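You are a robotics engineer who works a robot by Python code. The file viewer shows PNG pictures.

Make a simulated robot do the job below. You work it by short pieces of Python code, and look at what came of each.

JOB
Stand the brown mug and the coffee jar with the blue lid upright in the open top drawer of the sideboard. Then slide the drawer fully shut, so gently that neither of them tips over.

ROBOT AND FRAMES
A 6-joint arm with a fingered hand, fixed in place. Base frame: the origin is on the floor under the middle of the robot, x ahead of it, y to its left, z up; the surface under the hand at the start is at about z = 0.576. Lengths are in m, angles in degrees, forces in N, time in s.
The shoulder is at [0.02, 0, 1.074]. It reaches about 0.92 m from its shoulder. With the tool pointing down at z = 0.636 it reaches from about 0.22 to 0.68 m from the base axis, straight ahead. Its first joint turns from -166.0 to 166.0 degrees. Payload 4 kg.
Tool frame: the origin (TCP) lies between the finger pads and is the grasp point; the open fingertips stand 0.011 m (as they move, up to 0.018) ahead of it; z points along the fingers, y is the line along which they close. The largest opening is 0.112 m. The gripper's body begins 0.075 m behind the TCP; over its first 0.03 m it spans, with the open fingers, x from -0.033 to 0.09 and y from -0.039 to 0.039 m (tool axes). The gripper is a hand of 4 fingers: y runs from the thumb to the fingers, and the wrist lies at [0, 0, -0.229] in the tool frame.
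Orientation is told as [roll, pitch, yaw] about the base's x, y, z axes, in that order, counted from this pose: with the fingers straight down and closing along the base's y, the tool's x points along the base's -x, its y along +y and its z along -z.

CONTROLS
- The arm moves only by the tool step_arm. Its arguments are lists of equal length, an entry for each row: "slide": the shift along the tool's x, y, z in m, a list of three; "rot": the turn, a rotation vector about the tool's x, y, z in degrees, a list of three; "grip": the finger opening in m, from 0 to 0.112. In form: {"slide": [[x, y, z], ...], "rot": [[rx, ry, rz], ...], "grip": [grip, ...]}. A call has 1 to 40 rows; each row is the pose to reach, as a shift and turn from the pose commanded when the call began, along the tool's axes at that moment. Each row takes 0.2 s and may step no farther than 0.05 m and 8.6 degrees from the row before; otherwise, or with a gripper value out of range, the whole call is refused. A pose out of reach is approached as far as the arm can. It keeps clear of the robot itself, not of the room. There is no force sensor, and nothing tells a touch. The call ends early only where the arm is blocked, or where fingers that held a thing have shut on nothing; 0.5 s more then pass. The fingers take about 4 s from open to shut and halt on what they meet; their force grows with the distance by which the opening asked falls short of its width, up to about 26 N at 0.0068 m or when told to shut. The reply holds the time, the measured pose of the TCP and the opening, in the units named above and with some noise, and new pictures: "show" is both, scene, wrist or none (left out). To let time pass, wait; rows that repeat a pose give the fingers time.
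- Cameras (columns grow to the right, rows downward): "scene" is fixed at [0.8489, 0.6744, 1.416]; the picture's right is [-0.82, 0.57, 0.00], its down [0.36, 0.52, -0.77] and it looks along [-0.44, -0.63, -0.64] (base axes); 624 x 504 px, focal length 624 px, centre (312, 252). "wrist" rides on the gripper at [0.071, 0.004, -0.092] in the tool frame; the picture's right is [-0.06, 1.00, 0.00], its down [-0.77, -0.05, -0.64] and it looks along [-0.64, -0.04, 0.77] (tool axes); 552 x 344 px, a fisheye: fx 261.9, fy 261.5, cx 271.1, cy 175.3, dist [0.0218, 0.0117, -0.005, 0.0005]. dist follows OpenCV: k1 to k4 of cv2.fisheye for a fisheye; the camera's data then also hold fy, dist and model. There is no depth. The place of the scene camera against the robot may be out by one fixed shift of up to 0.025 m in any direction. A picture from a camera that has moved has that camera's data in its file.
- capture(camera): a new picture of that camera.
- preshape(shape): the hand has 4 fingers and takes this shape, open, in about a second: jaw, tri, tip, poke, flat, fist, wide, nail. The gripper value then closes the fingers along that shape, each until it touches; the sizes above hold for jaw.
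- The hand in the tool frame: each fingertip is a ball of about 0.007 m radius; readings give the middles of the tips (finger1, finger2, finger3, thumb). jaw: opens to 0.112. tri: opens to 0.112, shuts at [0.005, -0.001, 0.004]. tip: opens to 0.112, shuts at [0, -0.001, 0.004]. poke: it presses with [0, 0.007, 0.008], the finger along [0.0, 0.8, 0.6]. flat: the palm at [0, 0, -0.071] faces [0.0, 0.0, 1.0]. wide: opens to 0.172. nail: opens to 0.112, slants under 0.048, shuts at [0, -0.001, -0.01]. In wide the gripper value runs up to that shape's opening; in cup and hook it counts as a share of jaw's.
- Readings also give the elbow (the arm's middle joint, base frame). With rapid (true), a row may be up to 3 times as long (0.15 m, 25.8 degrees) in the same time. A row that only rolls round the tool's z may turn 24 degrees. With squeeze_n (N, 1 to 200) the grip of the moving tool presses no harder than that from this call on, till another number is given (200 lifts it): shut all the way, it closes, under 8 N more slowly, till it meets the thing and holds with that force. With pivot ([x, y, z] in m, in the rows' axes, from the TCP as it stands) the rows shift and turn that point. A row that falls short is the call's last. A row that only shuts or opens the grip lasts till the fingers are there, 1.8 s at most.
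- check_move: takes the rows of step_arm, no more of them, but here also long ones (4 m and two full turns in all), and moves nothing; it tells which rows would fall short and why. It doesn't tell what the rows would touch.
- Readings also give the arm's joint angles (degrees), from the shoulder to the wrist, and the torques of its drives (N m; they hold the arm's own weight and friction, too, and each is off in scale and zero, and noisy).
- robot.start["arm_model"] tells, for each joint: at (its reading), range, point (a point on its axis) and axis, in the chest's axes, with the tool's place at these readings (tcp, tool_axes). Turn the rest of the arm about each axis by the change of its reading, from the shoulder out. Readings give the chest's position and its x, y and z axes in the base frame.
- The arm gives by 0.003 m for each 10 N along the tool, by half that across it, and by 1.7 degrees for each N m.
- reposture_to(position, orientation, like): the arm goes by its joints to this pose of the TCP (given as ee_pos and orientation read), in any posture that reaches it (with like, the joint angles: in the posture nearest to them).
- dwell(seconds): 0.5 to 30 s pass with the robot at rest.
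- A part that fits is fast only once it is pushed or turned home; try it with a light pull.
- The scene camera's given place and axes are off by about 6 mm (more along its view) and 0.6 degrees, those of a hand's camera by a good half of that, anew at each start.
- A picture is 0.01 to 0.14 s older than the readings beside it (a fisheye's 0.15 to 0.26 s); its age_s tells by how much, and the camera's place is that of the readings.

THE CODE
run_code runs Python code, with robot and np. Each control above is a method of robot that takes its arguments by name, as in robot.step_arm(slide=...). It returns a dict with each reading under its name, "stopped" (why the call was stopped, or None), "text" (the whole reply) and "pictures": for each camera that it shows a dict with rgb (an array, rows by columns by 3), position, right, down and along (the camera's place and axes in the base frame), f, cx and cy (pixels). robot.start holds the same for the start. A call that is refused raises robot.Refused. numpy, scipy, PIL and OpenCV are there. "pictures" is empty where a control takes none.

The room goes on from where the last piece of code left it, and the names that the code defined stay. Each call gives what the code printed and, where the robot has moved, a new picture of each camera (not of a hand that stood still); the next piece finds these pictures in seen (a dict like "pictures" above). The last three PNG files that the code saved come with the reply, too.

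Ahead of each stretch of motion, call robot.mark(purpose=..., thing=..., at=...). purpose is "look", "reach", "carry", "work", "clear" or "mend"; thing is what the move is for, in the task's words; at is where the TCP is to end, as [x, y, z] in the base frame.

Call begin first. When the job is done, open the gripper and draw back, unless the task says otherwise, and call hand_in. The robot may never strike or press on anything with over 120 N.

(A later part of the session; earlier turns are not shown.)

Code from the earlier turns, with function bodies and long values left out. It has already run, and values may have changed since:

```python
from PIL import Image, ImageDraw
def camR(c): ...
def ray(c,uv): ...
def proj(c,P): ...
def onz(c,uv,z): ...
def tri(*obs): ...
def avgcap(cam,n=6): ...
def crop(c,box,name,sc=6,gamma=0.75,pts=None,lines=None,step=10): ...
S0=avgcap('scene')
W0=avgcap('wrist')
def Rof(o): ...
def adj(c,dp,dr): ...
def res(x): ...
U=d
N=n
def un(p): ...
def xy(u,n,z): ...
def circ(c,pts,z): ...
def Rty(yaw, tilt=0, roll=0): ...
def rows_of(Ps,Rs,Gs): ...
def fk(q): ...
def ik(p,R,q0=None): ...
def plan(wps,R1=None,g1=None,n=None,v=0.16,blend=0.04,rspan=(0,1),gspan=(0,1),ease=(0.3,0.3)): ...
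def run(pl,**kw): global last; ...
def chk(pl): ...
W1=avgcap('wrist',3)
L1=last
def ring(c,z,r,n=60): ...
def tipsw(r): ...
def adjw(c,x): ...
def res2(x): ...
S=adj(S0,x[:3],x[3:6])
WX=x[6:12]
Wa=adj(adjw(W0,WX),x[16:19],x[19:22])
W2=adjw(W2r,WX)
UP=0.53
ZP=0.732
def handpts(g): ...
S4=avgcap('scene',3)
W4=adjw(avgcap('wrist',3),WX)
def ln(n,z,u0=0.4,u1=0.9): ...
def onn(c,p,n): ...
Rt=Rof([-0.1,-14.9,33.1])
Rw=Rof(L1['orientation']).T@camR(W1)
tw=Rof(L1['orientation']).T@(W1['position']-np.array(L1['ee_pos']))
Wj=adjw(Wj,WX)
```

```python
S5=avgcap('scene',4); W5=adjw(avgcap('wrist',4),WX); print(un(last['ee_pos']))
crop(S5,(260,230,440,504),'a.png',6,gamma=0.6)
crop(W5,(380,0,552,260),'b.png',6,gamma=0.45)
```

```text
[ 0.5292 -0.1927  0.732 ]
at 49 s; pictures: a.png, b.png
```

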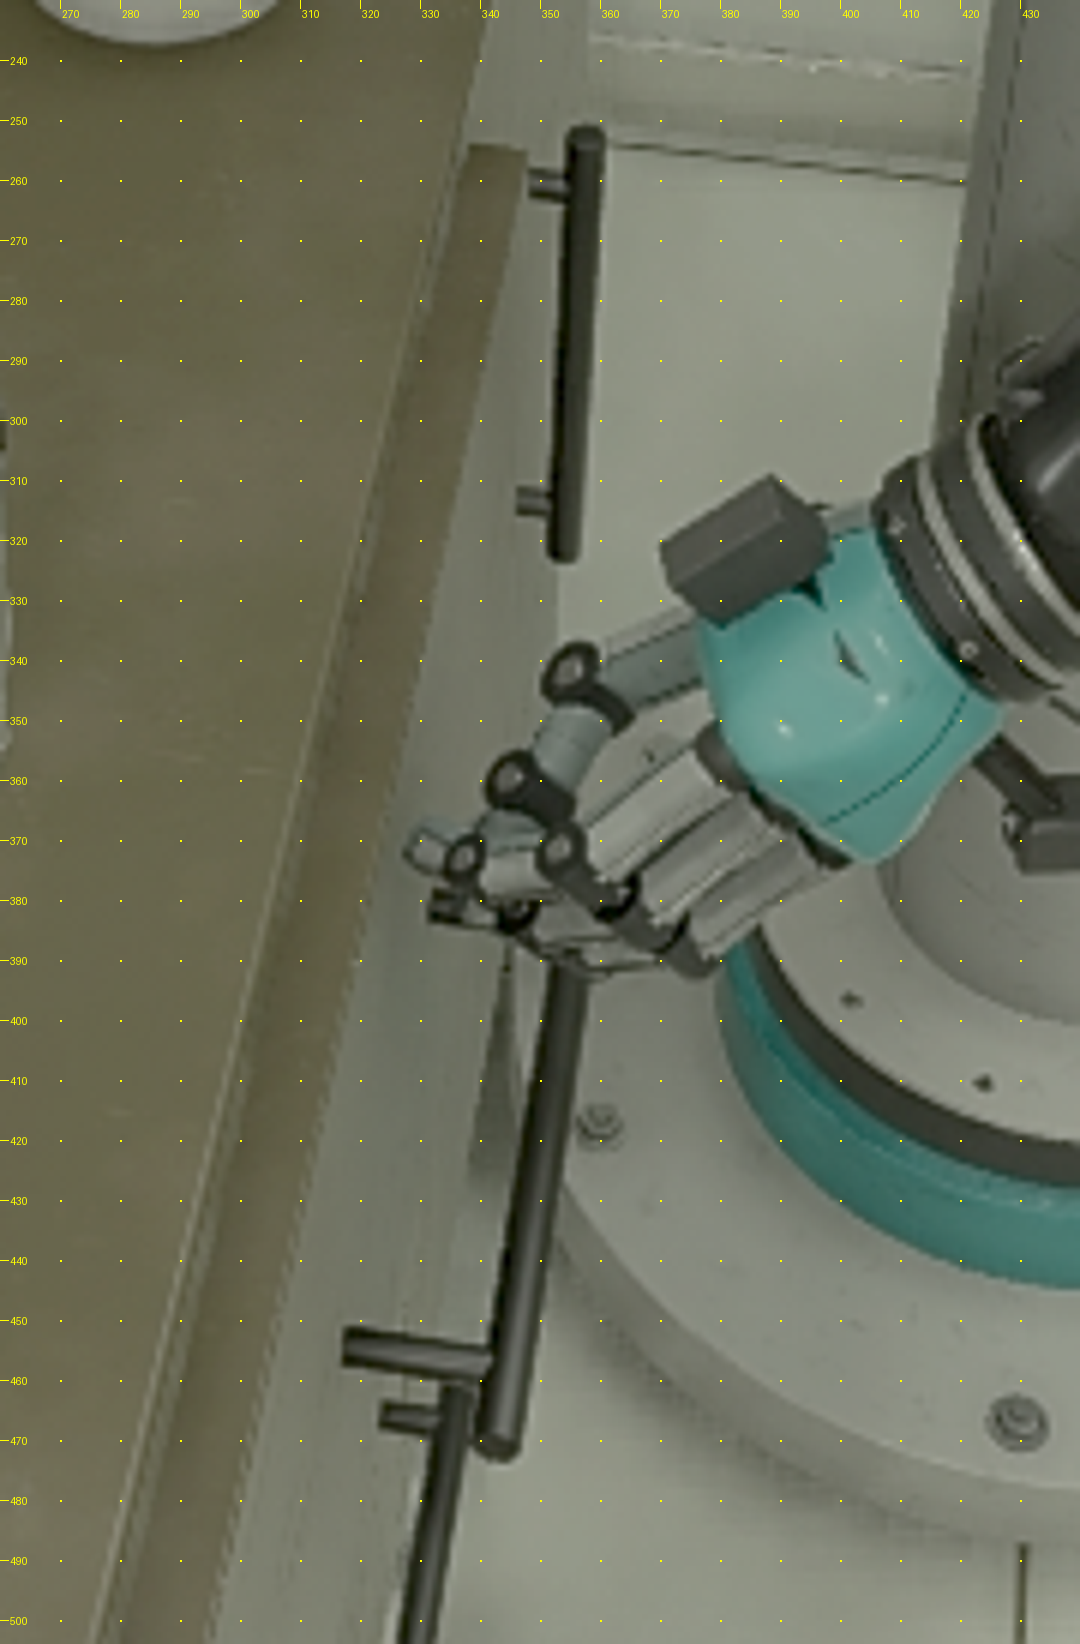

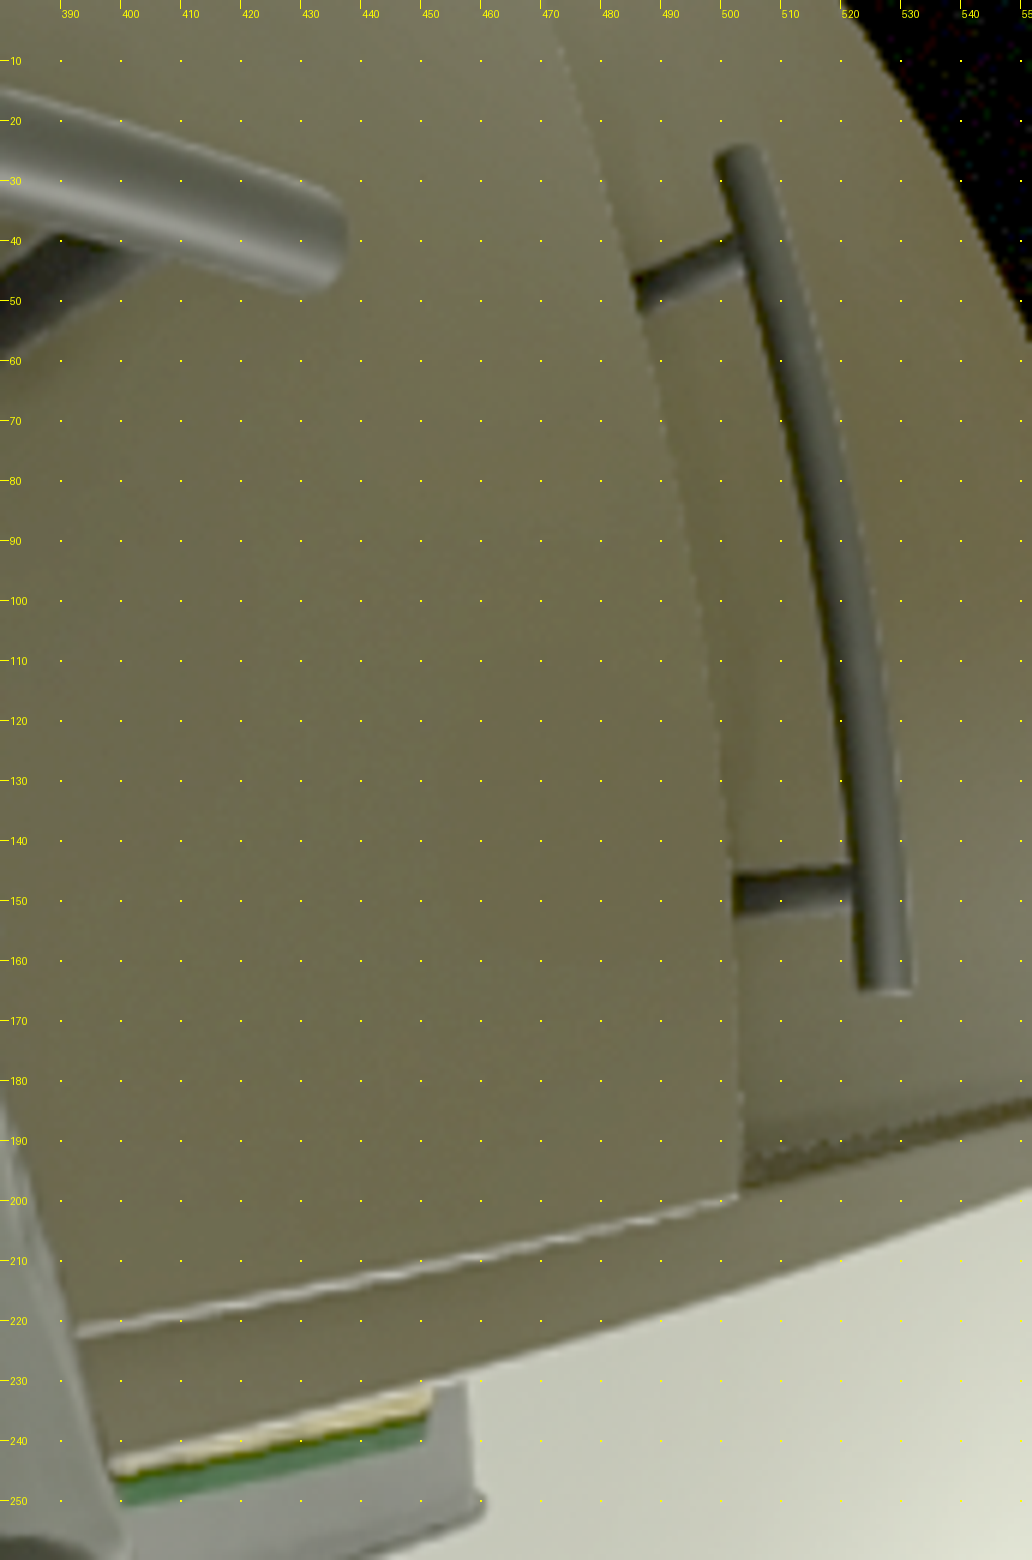

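```python
print('front',[un(onz(S,p,0.772)) for p in [(348,255),(296,500)]])
print('handle',un(onz(S,(342.5,471),0.658)),un(tri((S,(342.5,471)),(W5,(435,40.5)))[0]))
print('door handle R top',un(tri((Wa,(347,192)),(W5,(527.5,165)))[0]),'L',un(tri((S,(357.5,252.5)),(Wa,(130,35)))[0]))
o,d=ray(S,(336,462)); print('lower drawer handle',un(o+d*(0.4634-o@U)/(d@U)))
```

```text
front [array([ 0.3193, -0.2151,  0.772 ]), array([ 0.7417, -0.215 ,  0.772 ])]
handle [ 0.6305 -0.1766  0.658 ] [ 0.6311 -0.1761  0.6584]
door handle R top [ 0.8194 -0.204   0.7381] L [ 0.2686 -0.2054  0.7377]
lower drawer handle [ 0.4634 -0.2059  0.4034]
at 49 s; pictures: none, as the robot has not moved
```

```python
run(plan([xy(UP,-0.227,ZP)],n=11,ease=(0.25,0.5))); print(un(last['ee_pos']))
S6=avgcap('scene',4); W6=adjw(avgcap('wrist',4),WX)
crop(S6,(260,230,440,504),'a.png',6,gamma=0.6,pts=proj(S,[xy(0.6305,-0.2055,0.658)]))
crop(W6,(380,0,552,260),'b.png',5,gamma=0.45)
```

```text
time: 51.7
ee_pos: [0.5317, 0.22, 0.7315]
orientation: [-0.2, -49.9, -29.4]
finger_gap: 0.0
shape: jaw
fingertips: [[0.0194, 0.0019, 0.0042], [-0.0002, 0.0067, 0.0053], [-0.0186, 0.0024, 0.0035], [0.0002, -0.005, 0.0019]]
joint angles: [-47.6, 74.3, 0.0, 95.8, 48.3, -3.3, -16.0]
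joint torques: [7.2, -24.19, 0.67, -1.78, 5.21, -0.16, 0.27]
elbow: [0.2804, 0.2835, 1.1444]
joints allow a turn about the tool's z of: [180.0, -150.0]
chest position: [-0.0001, -0.0008, 1.074]
chest axes: [[1.0, 0.0001, 0.0002], [-0.0001, 1.0, -0.0002], [-0.0002, 0.0002, 1.0]]
stopped None err [-0.0032  0.0048 -0.0005] rows 11
[ 0.5311 -0.2214  0.7315]
at 52 s; pictures: scene, wrist, a.png, b.png
```

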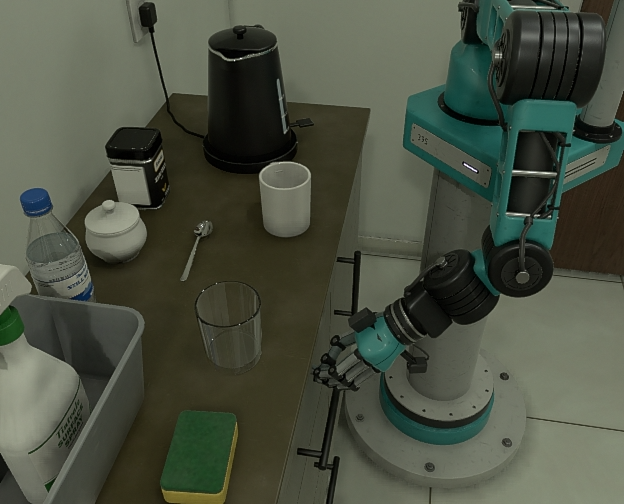

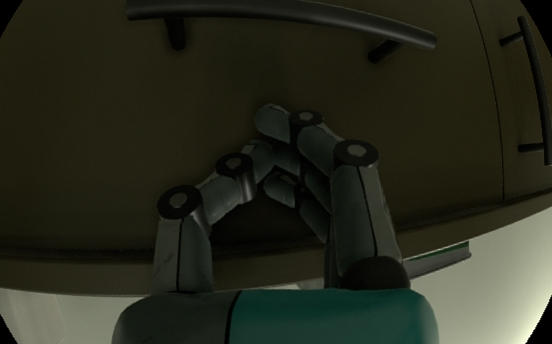

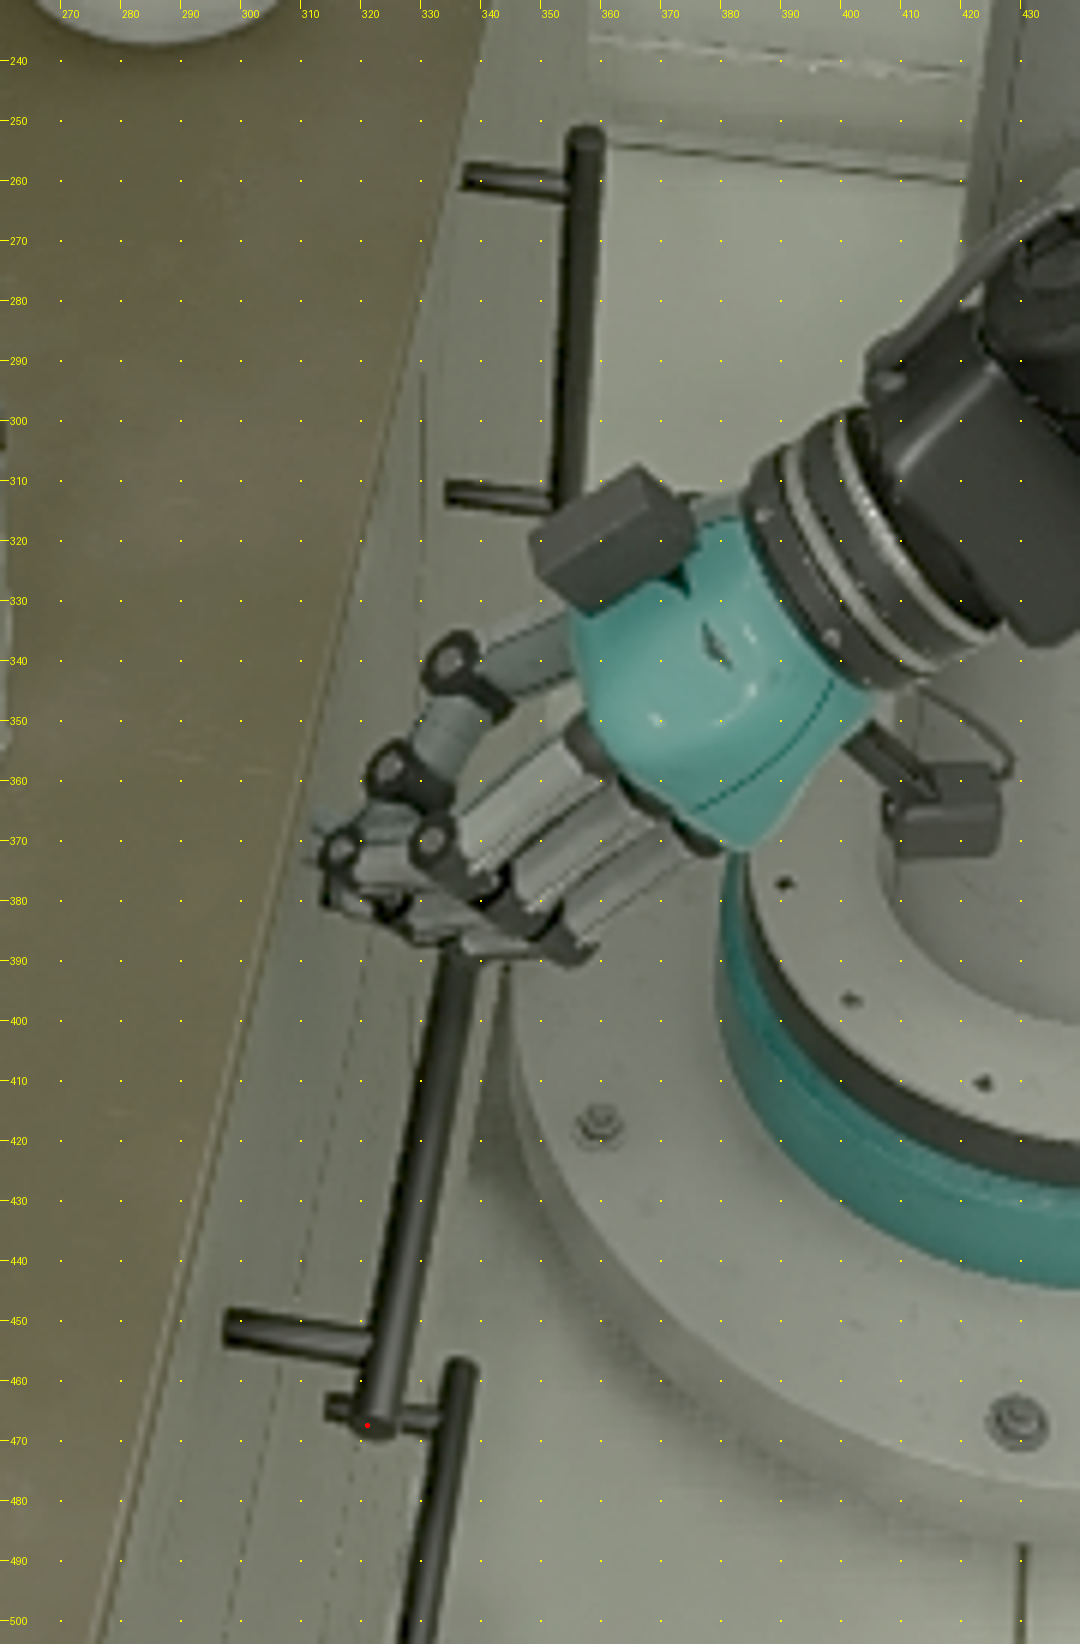

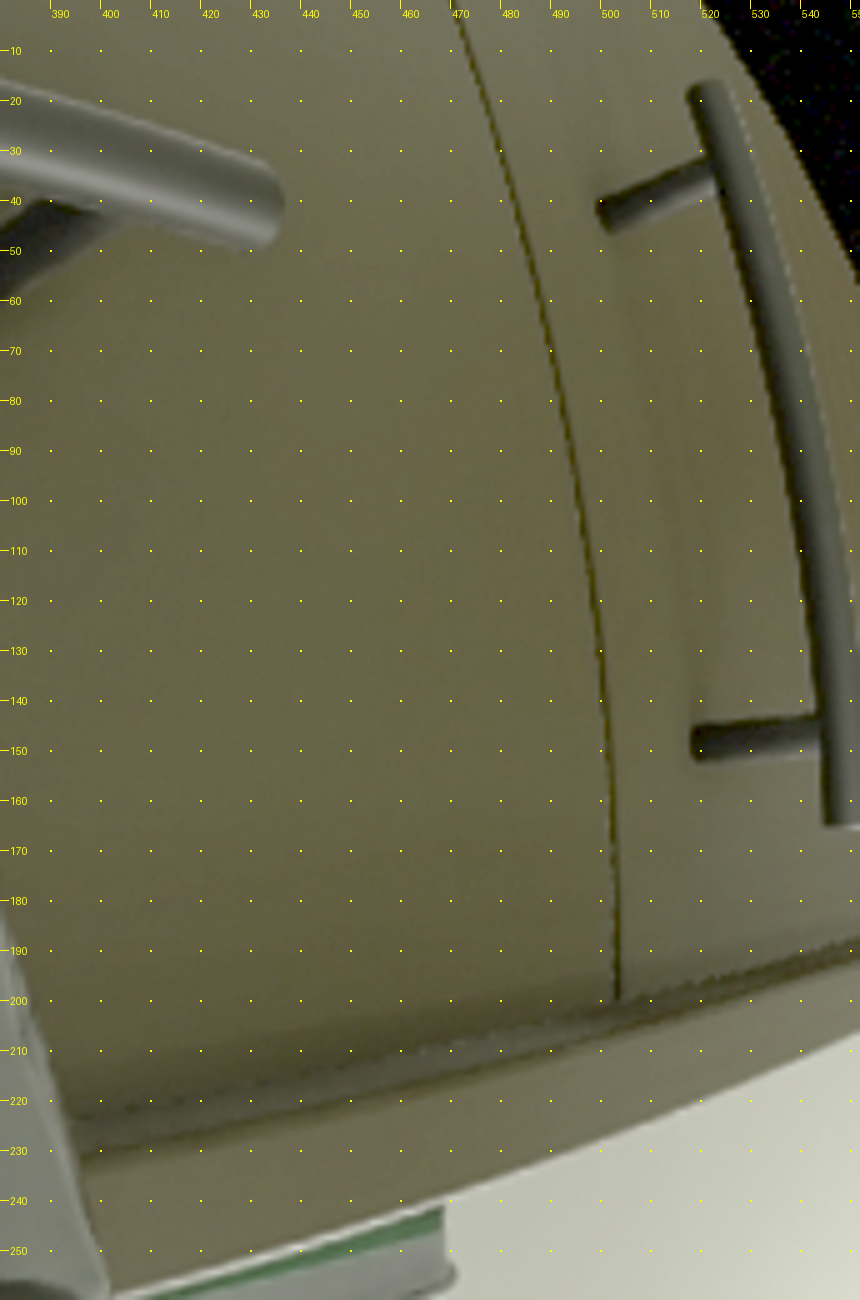

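```python
pe=xy(UP-0.02,-0.075,0.82)
robot.mark(purpose='clear',thing='top drawer of the sideboard',at=list(map(float,pe)))
run(plan([xy(UP,-0.18,ZP+0.003),pe],g1=0.112,n=16,blend=0.035,gspan=(0.12,1.0),ease=(0.2,0.3)))
S7=avgcap('scene',4); W7=adjw(avgcap('wrist',4),WX)
crop(S7,(260,230,440,504),'a.png',5,gamma=0.6,pts=[(322.3,467.5)])
crop(W7,(0,0,552,344),'b.png',3,gamma=0.5,step=50)
Image.fromarray(np.clip(np.abs(S7['rgb'].astype(int)-S0['rgb'].astype(int))*4,0,255).astype(np.uint8)).resize((1248,1008)).save('c.png')
```

```text
time: 55.4
ee_pos: [0.4124, 0.3078, 0.8208]
orientation: [0.0, -50.1, -29.8]
finger_gap: 0.0562
shape: jaw
fingertips: [[0.0187, 0.0344, 0.0052], [-0.0004, 0.035, 0.0051], [-0.0194, 0.0351, 0.0056], [-0.0005, -0.0357, 0.0033]]
joint angles: [-66.2, 62.0, 0.0, 104.7, 51.5, 13.1, -6.6]
joint torques: [-0.62, -21.1, 0.44, -2.21, 1.35, -0.17, 0.11]
elbow: [0.1656, 0.3309, 1.2246]
joints allow a turn about the tool's z of: [170.0, -160.0]
chest position: [0.0001, -0.001, 1.074]
chest axes: [[1.0, 0.0, 0.0], [0.0, 1.0, 0.0], [0.0, 0.0, 1.0]]
stopped None err [-0.0007 -0.0005  0.0008] rows 16
at 56 s; pictures: scene, wrist, a.png, b.png, c.png
```

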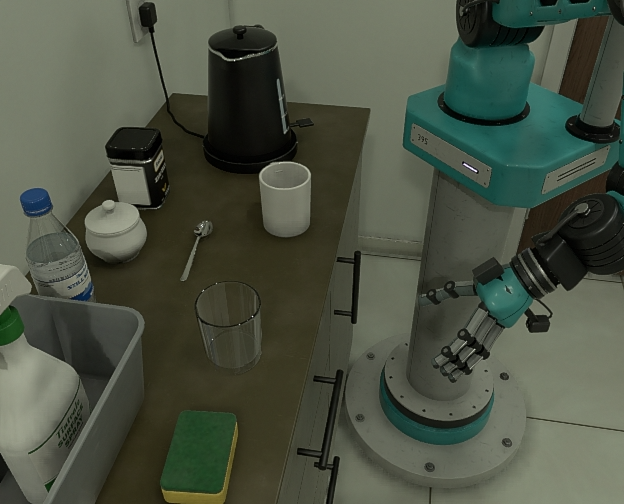

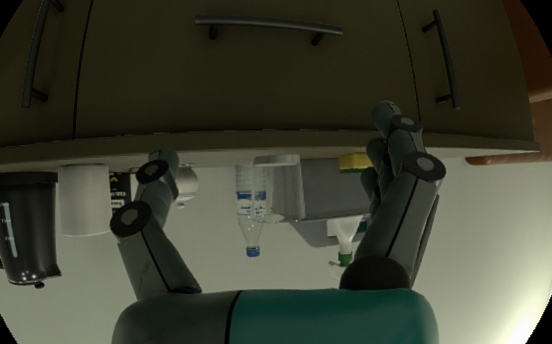

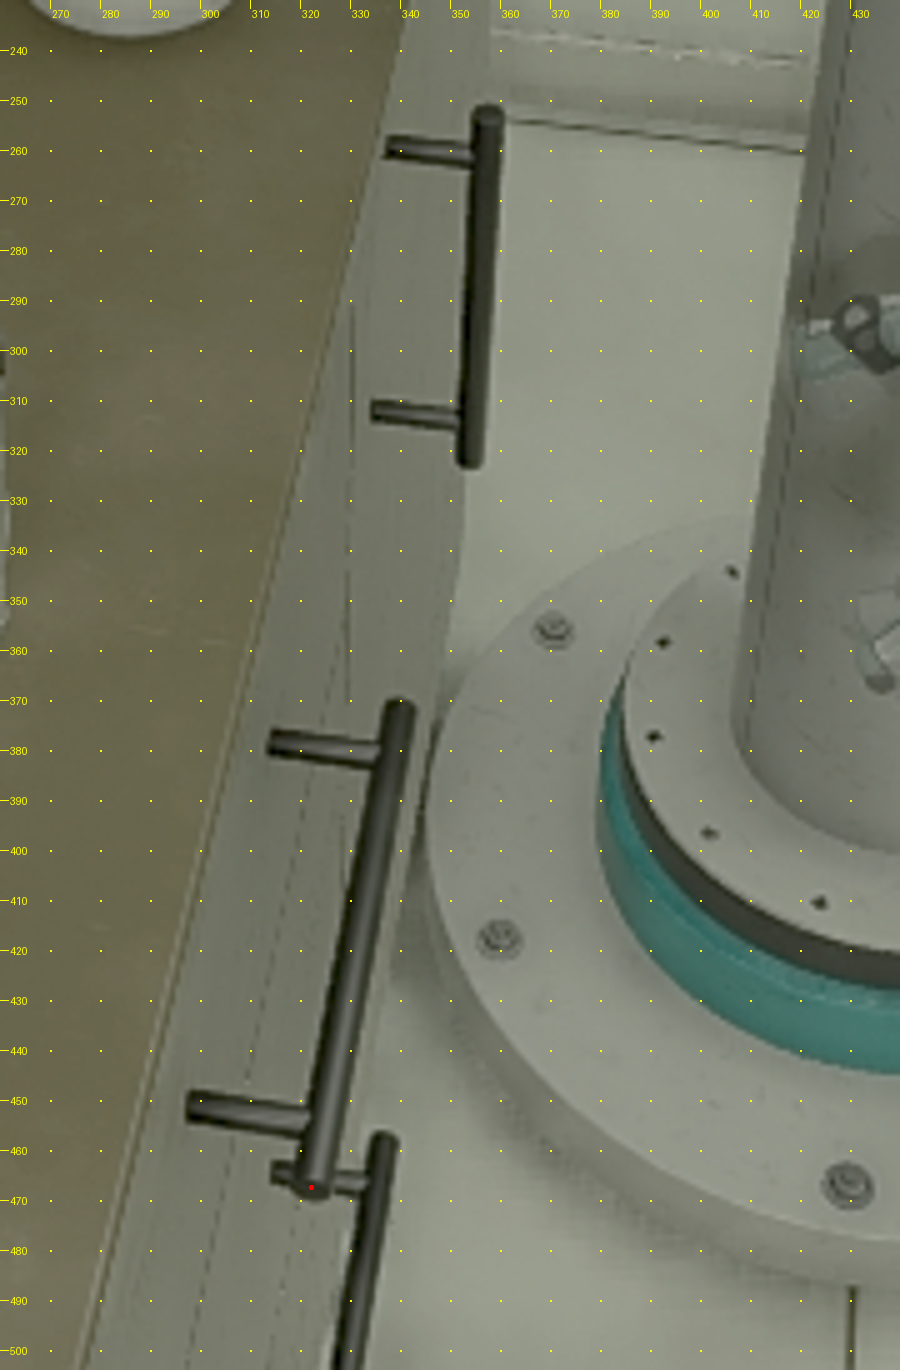

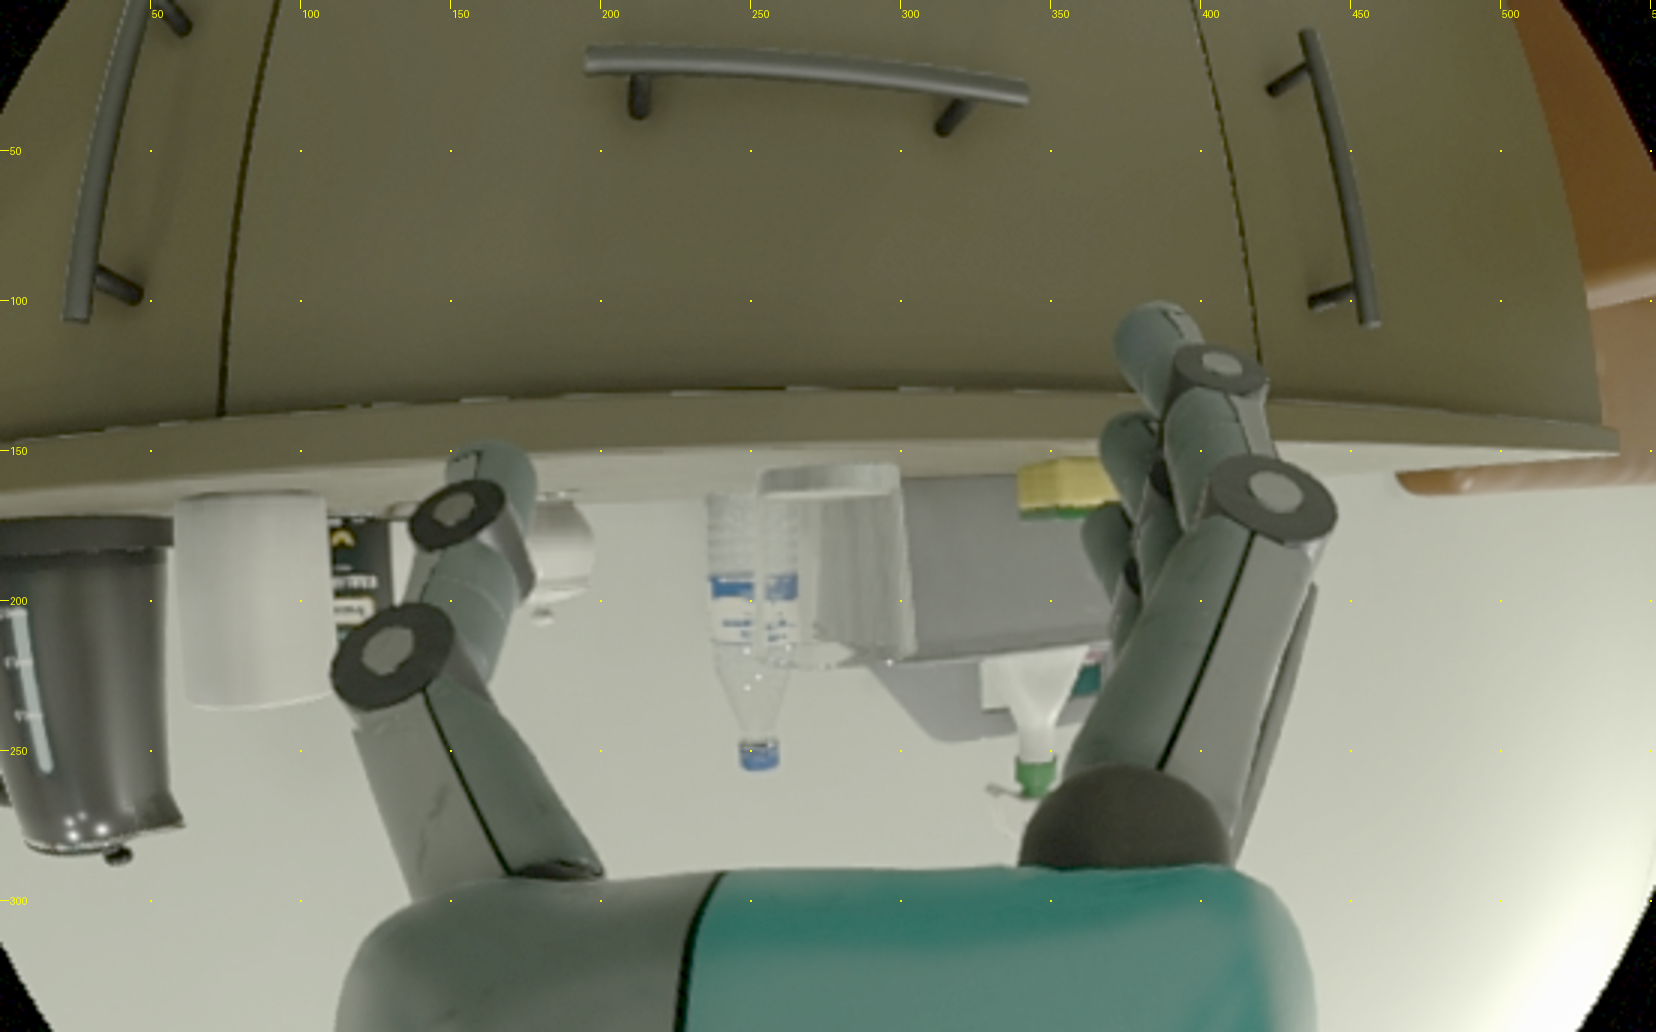

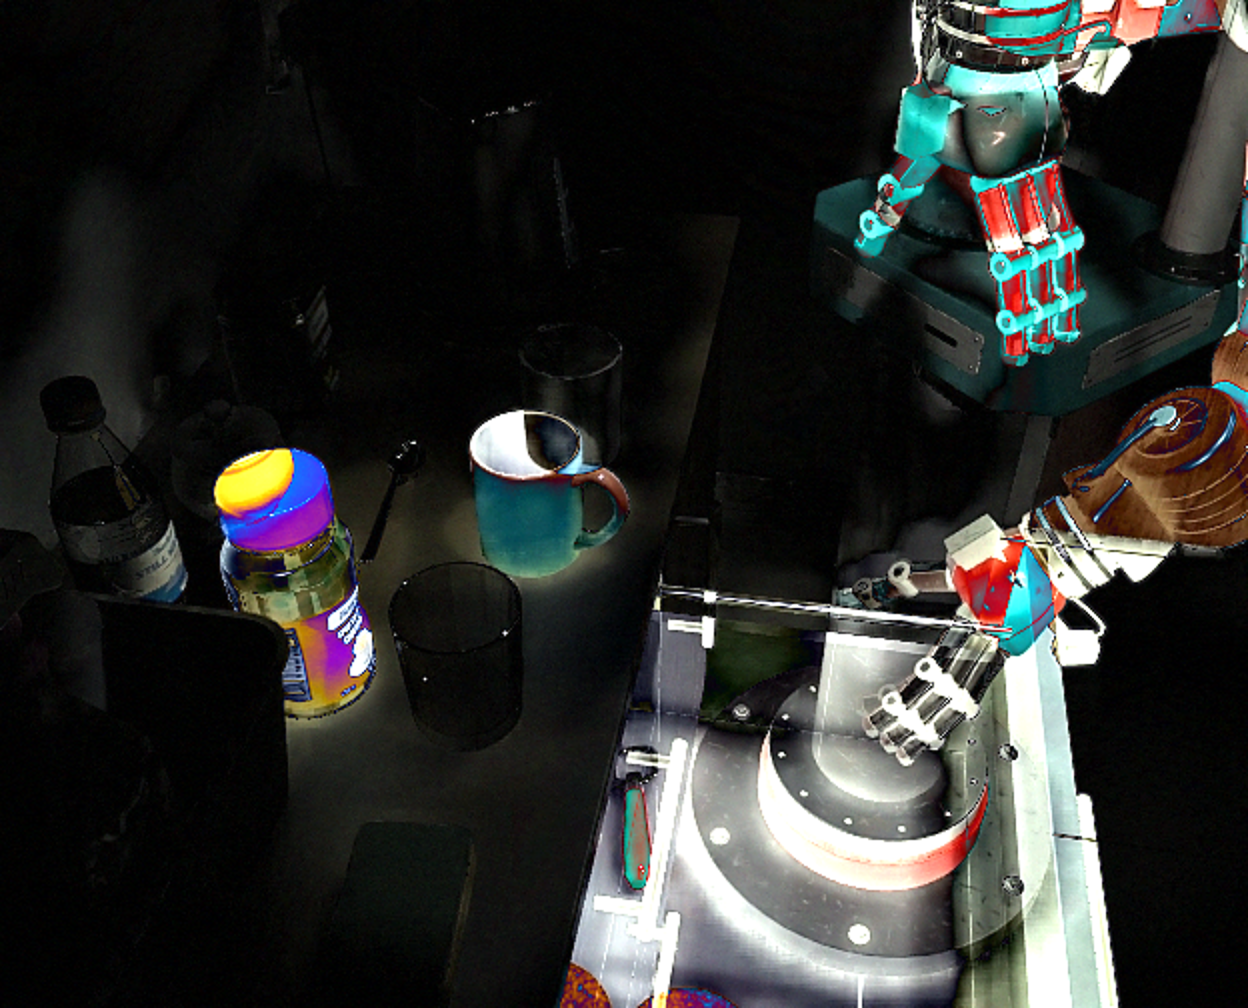

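```python
r=robot.capture(camera='scene'); print(r['text'])
```

```text
taken
at 56 s; pictures: none, as the robot has not moved
```

Request:
hand_in()

```text
Handed in.
```

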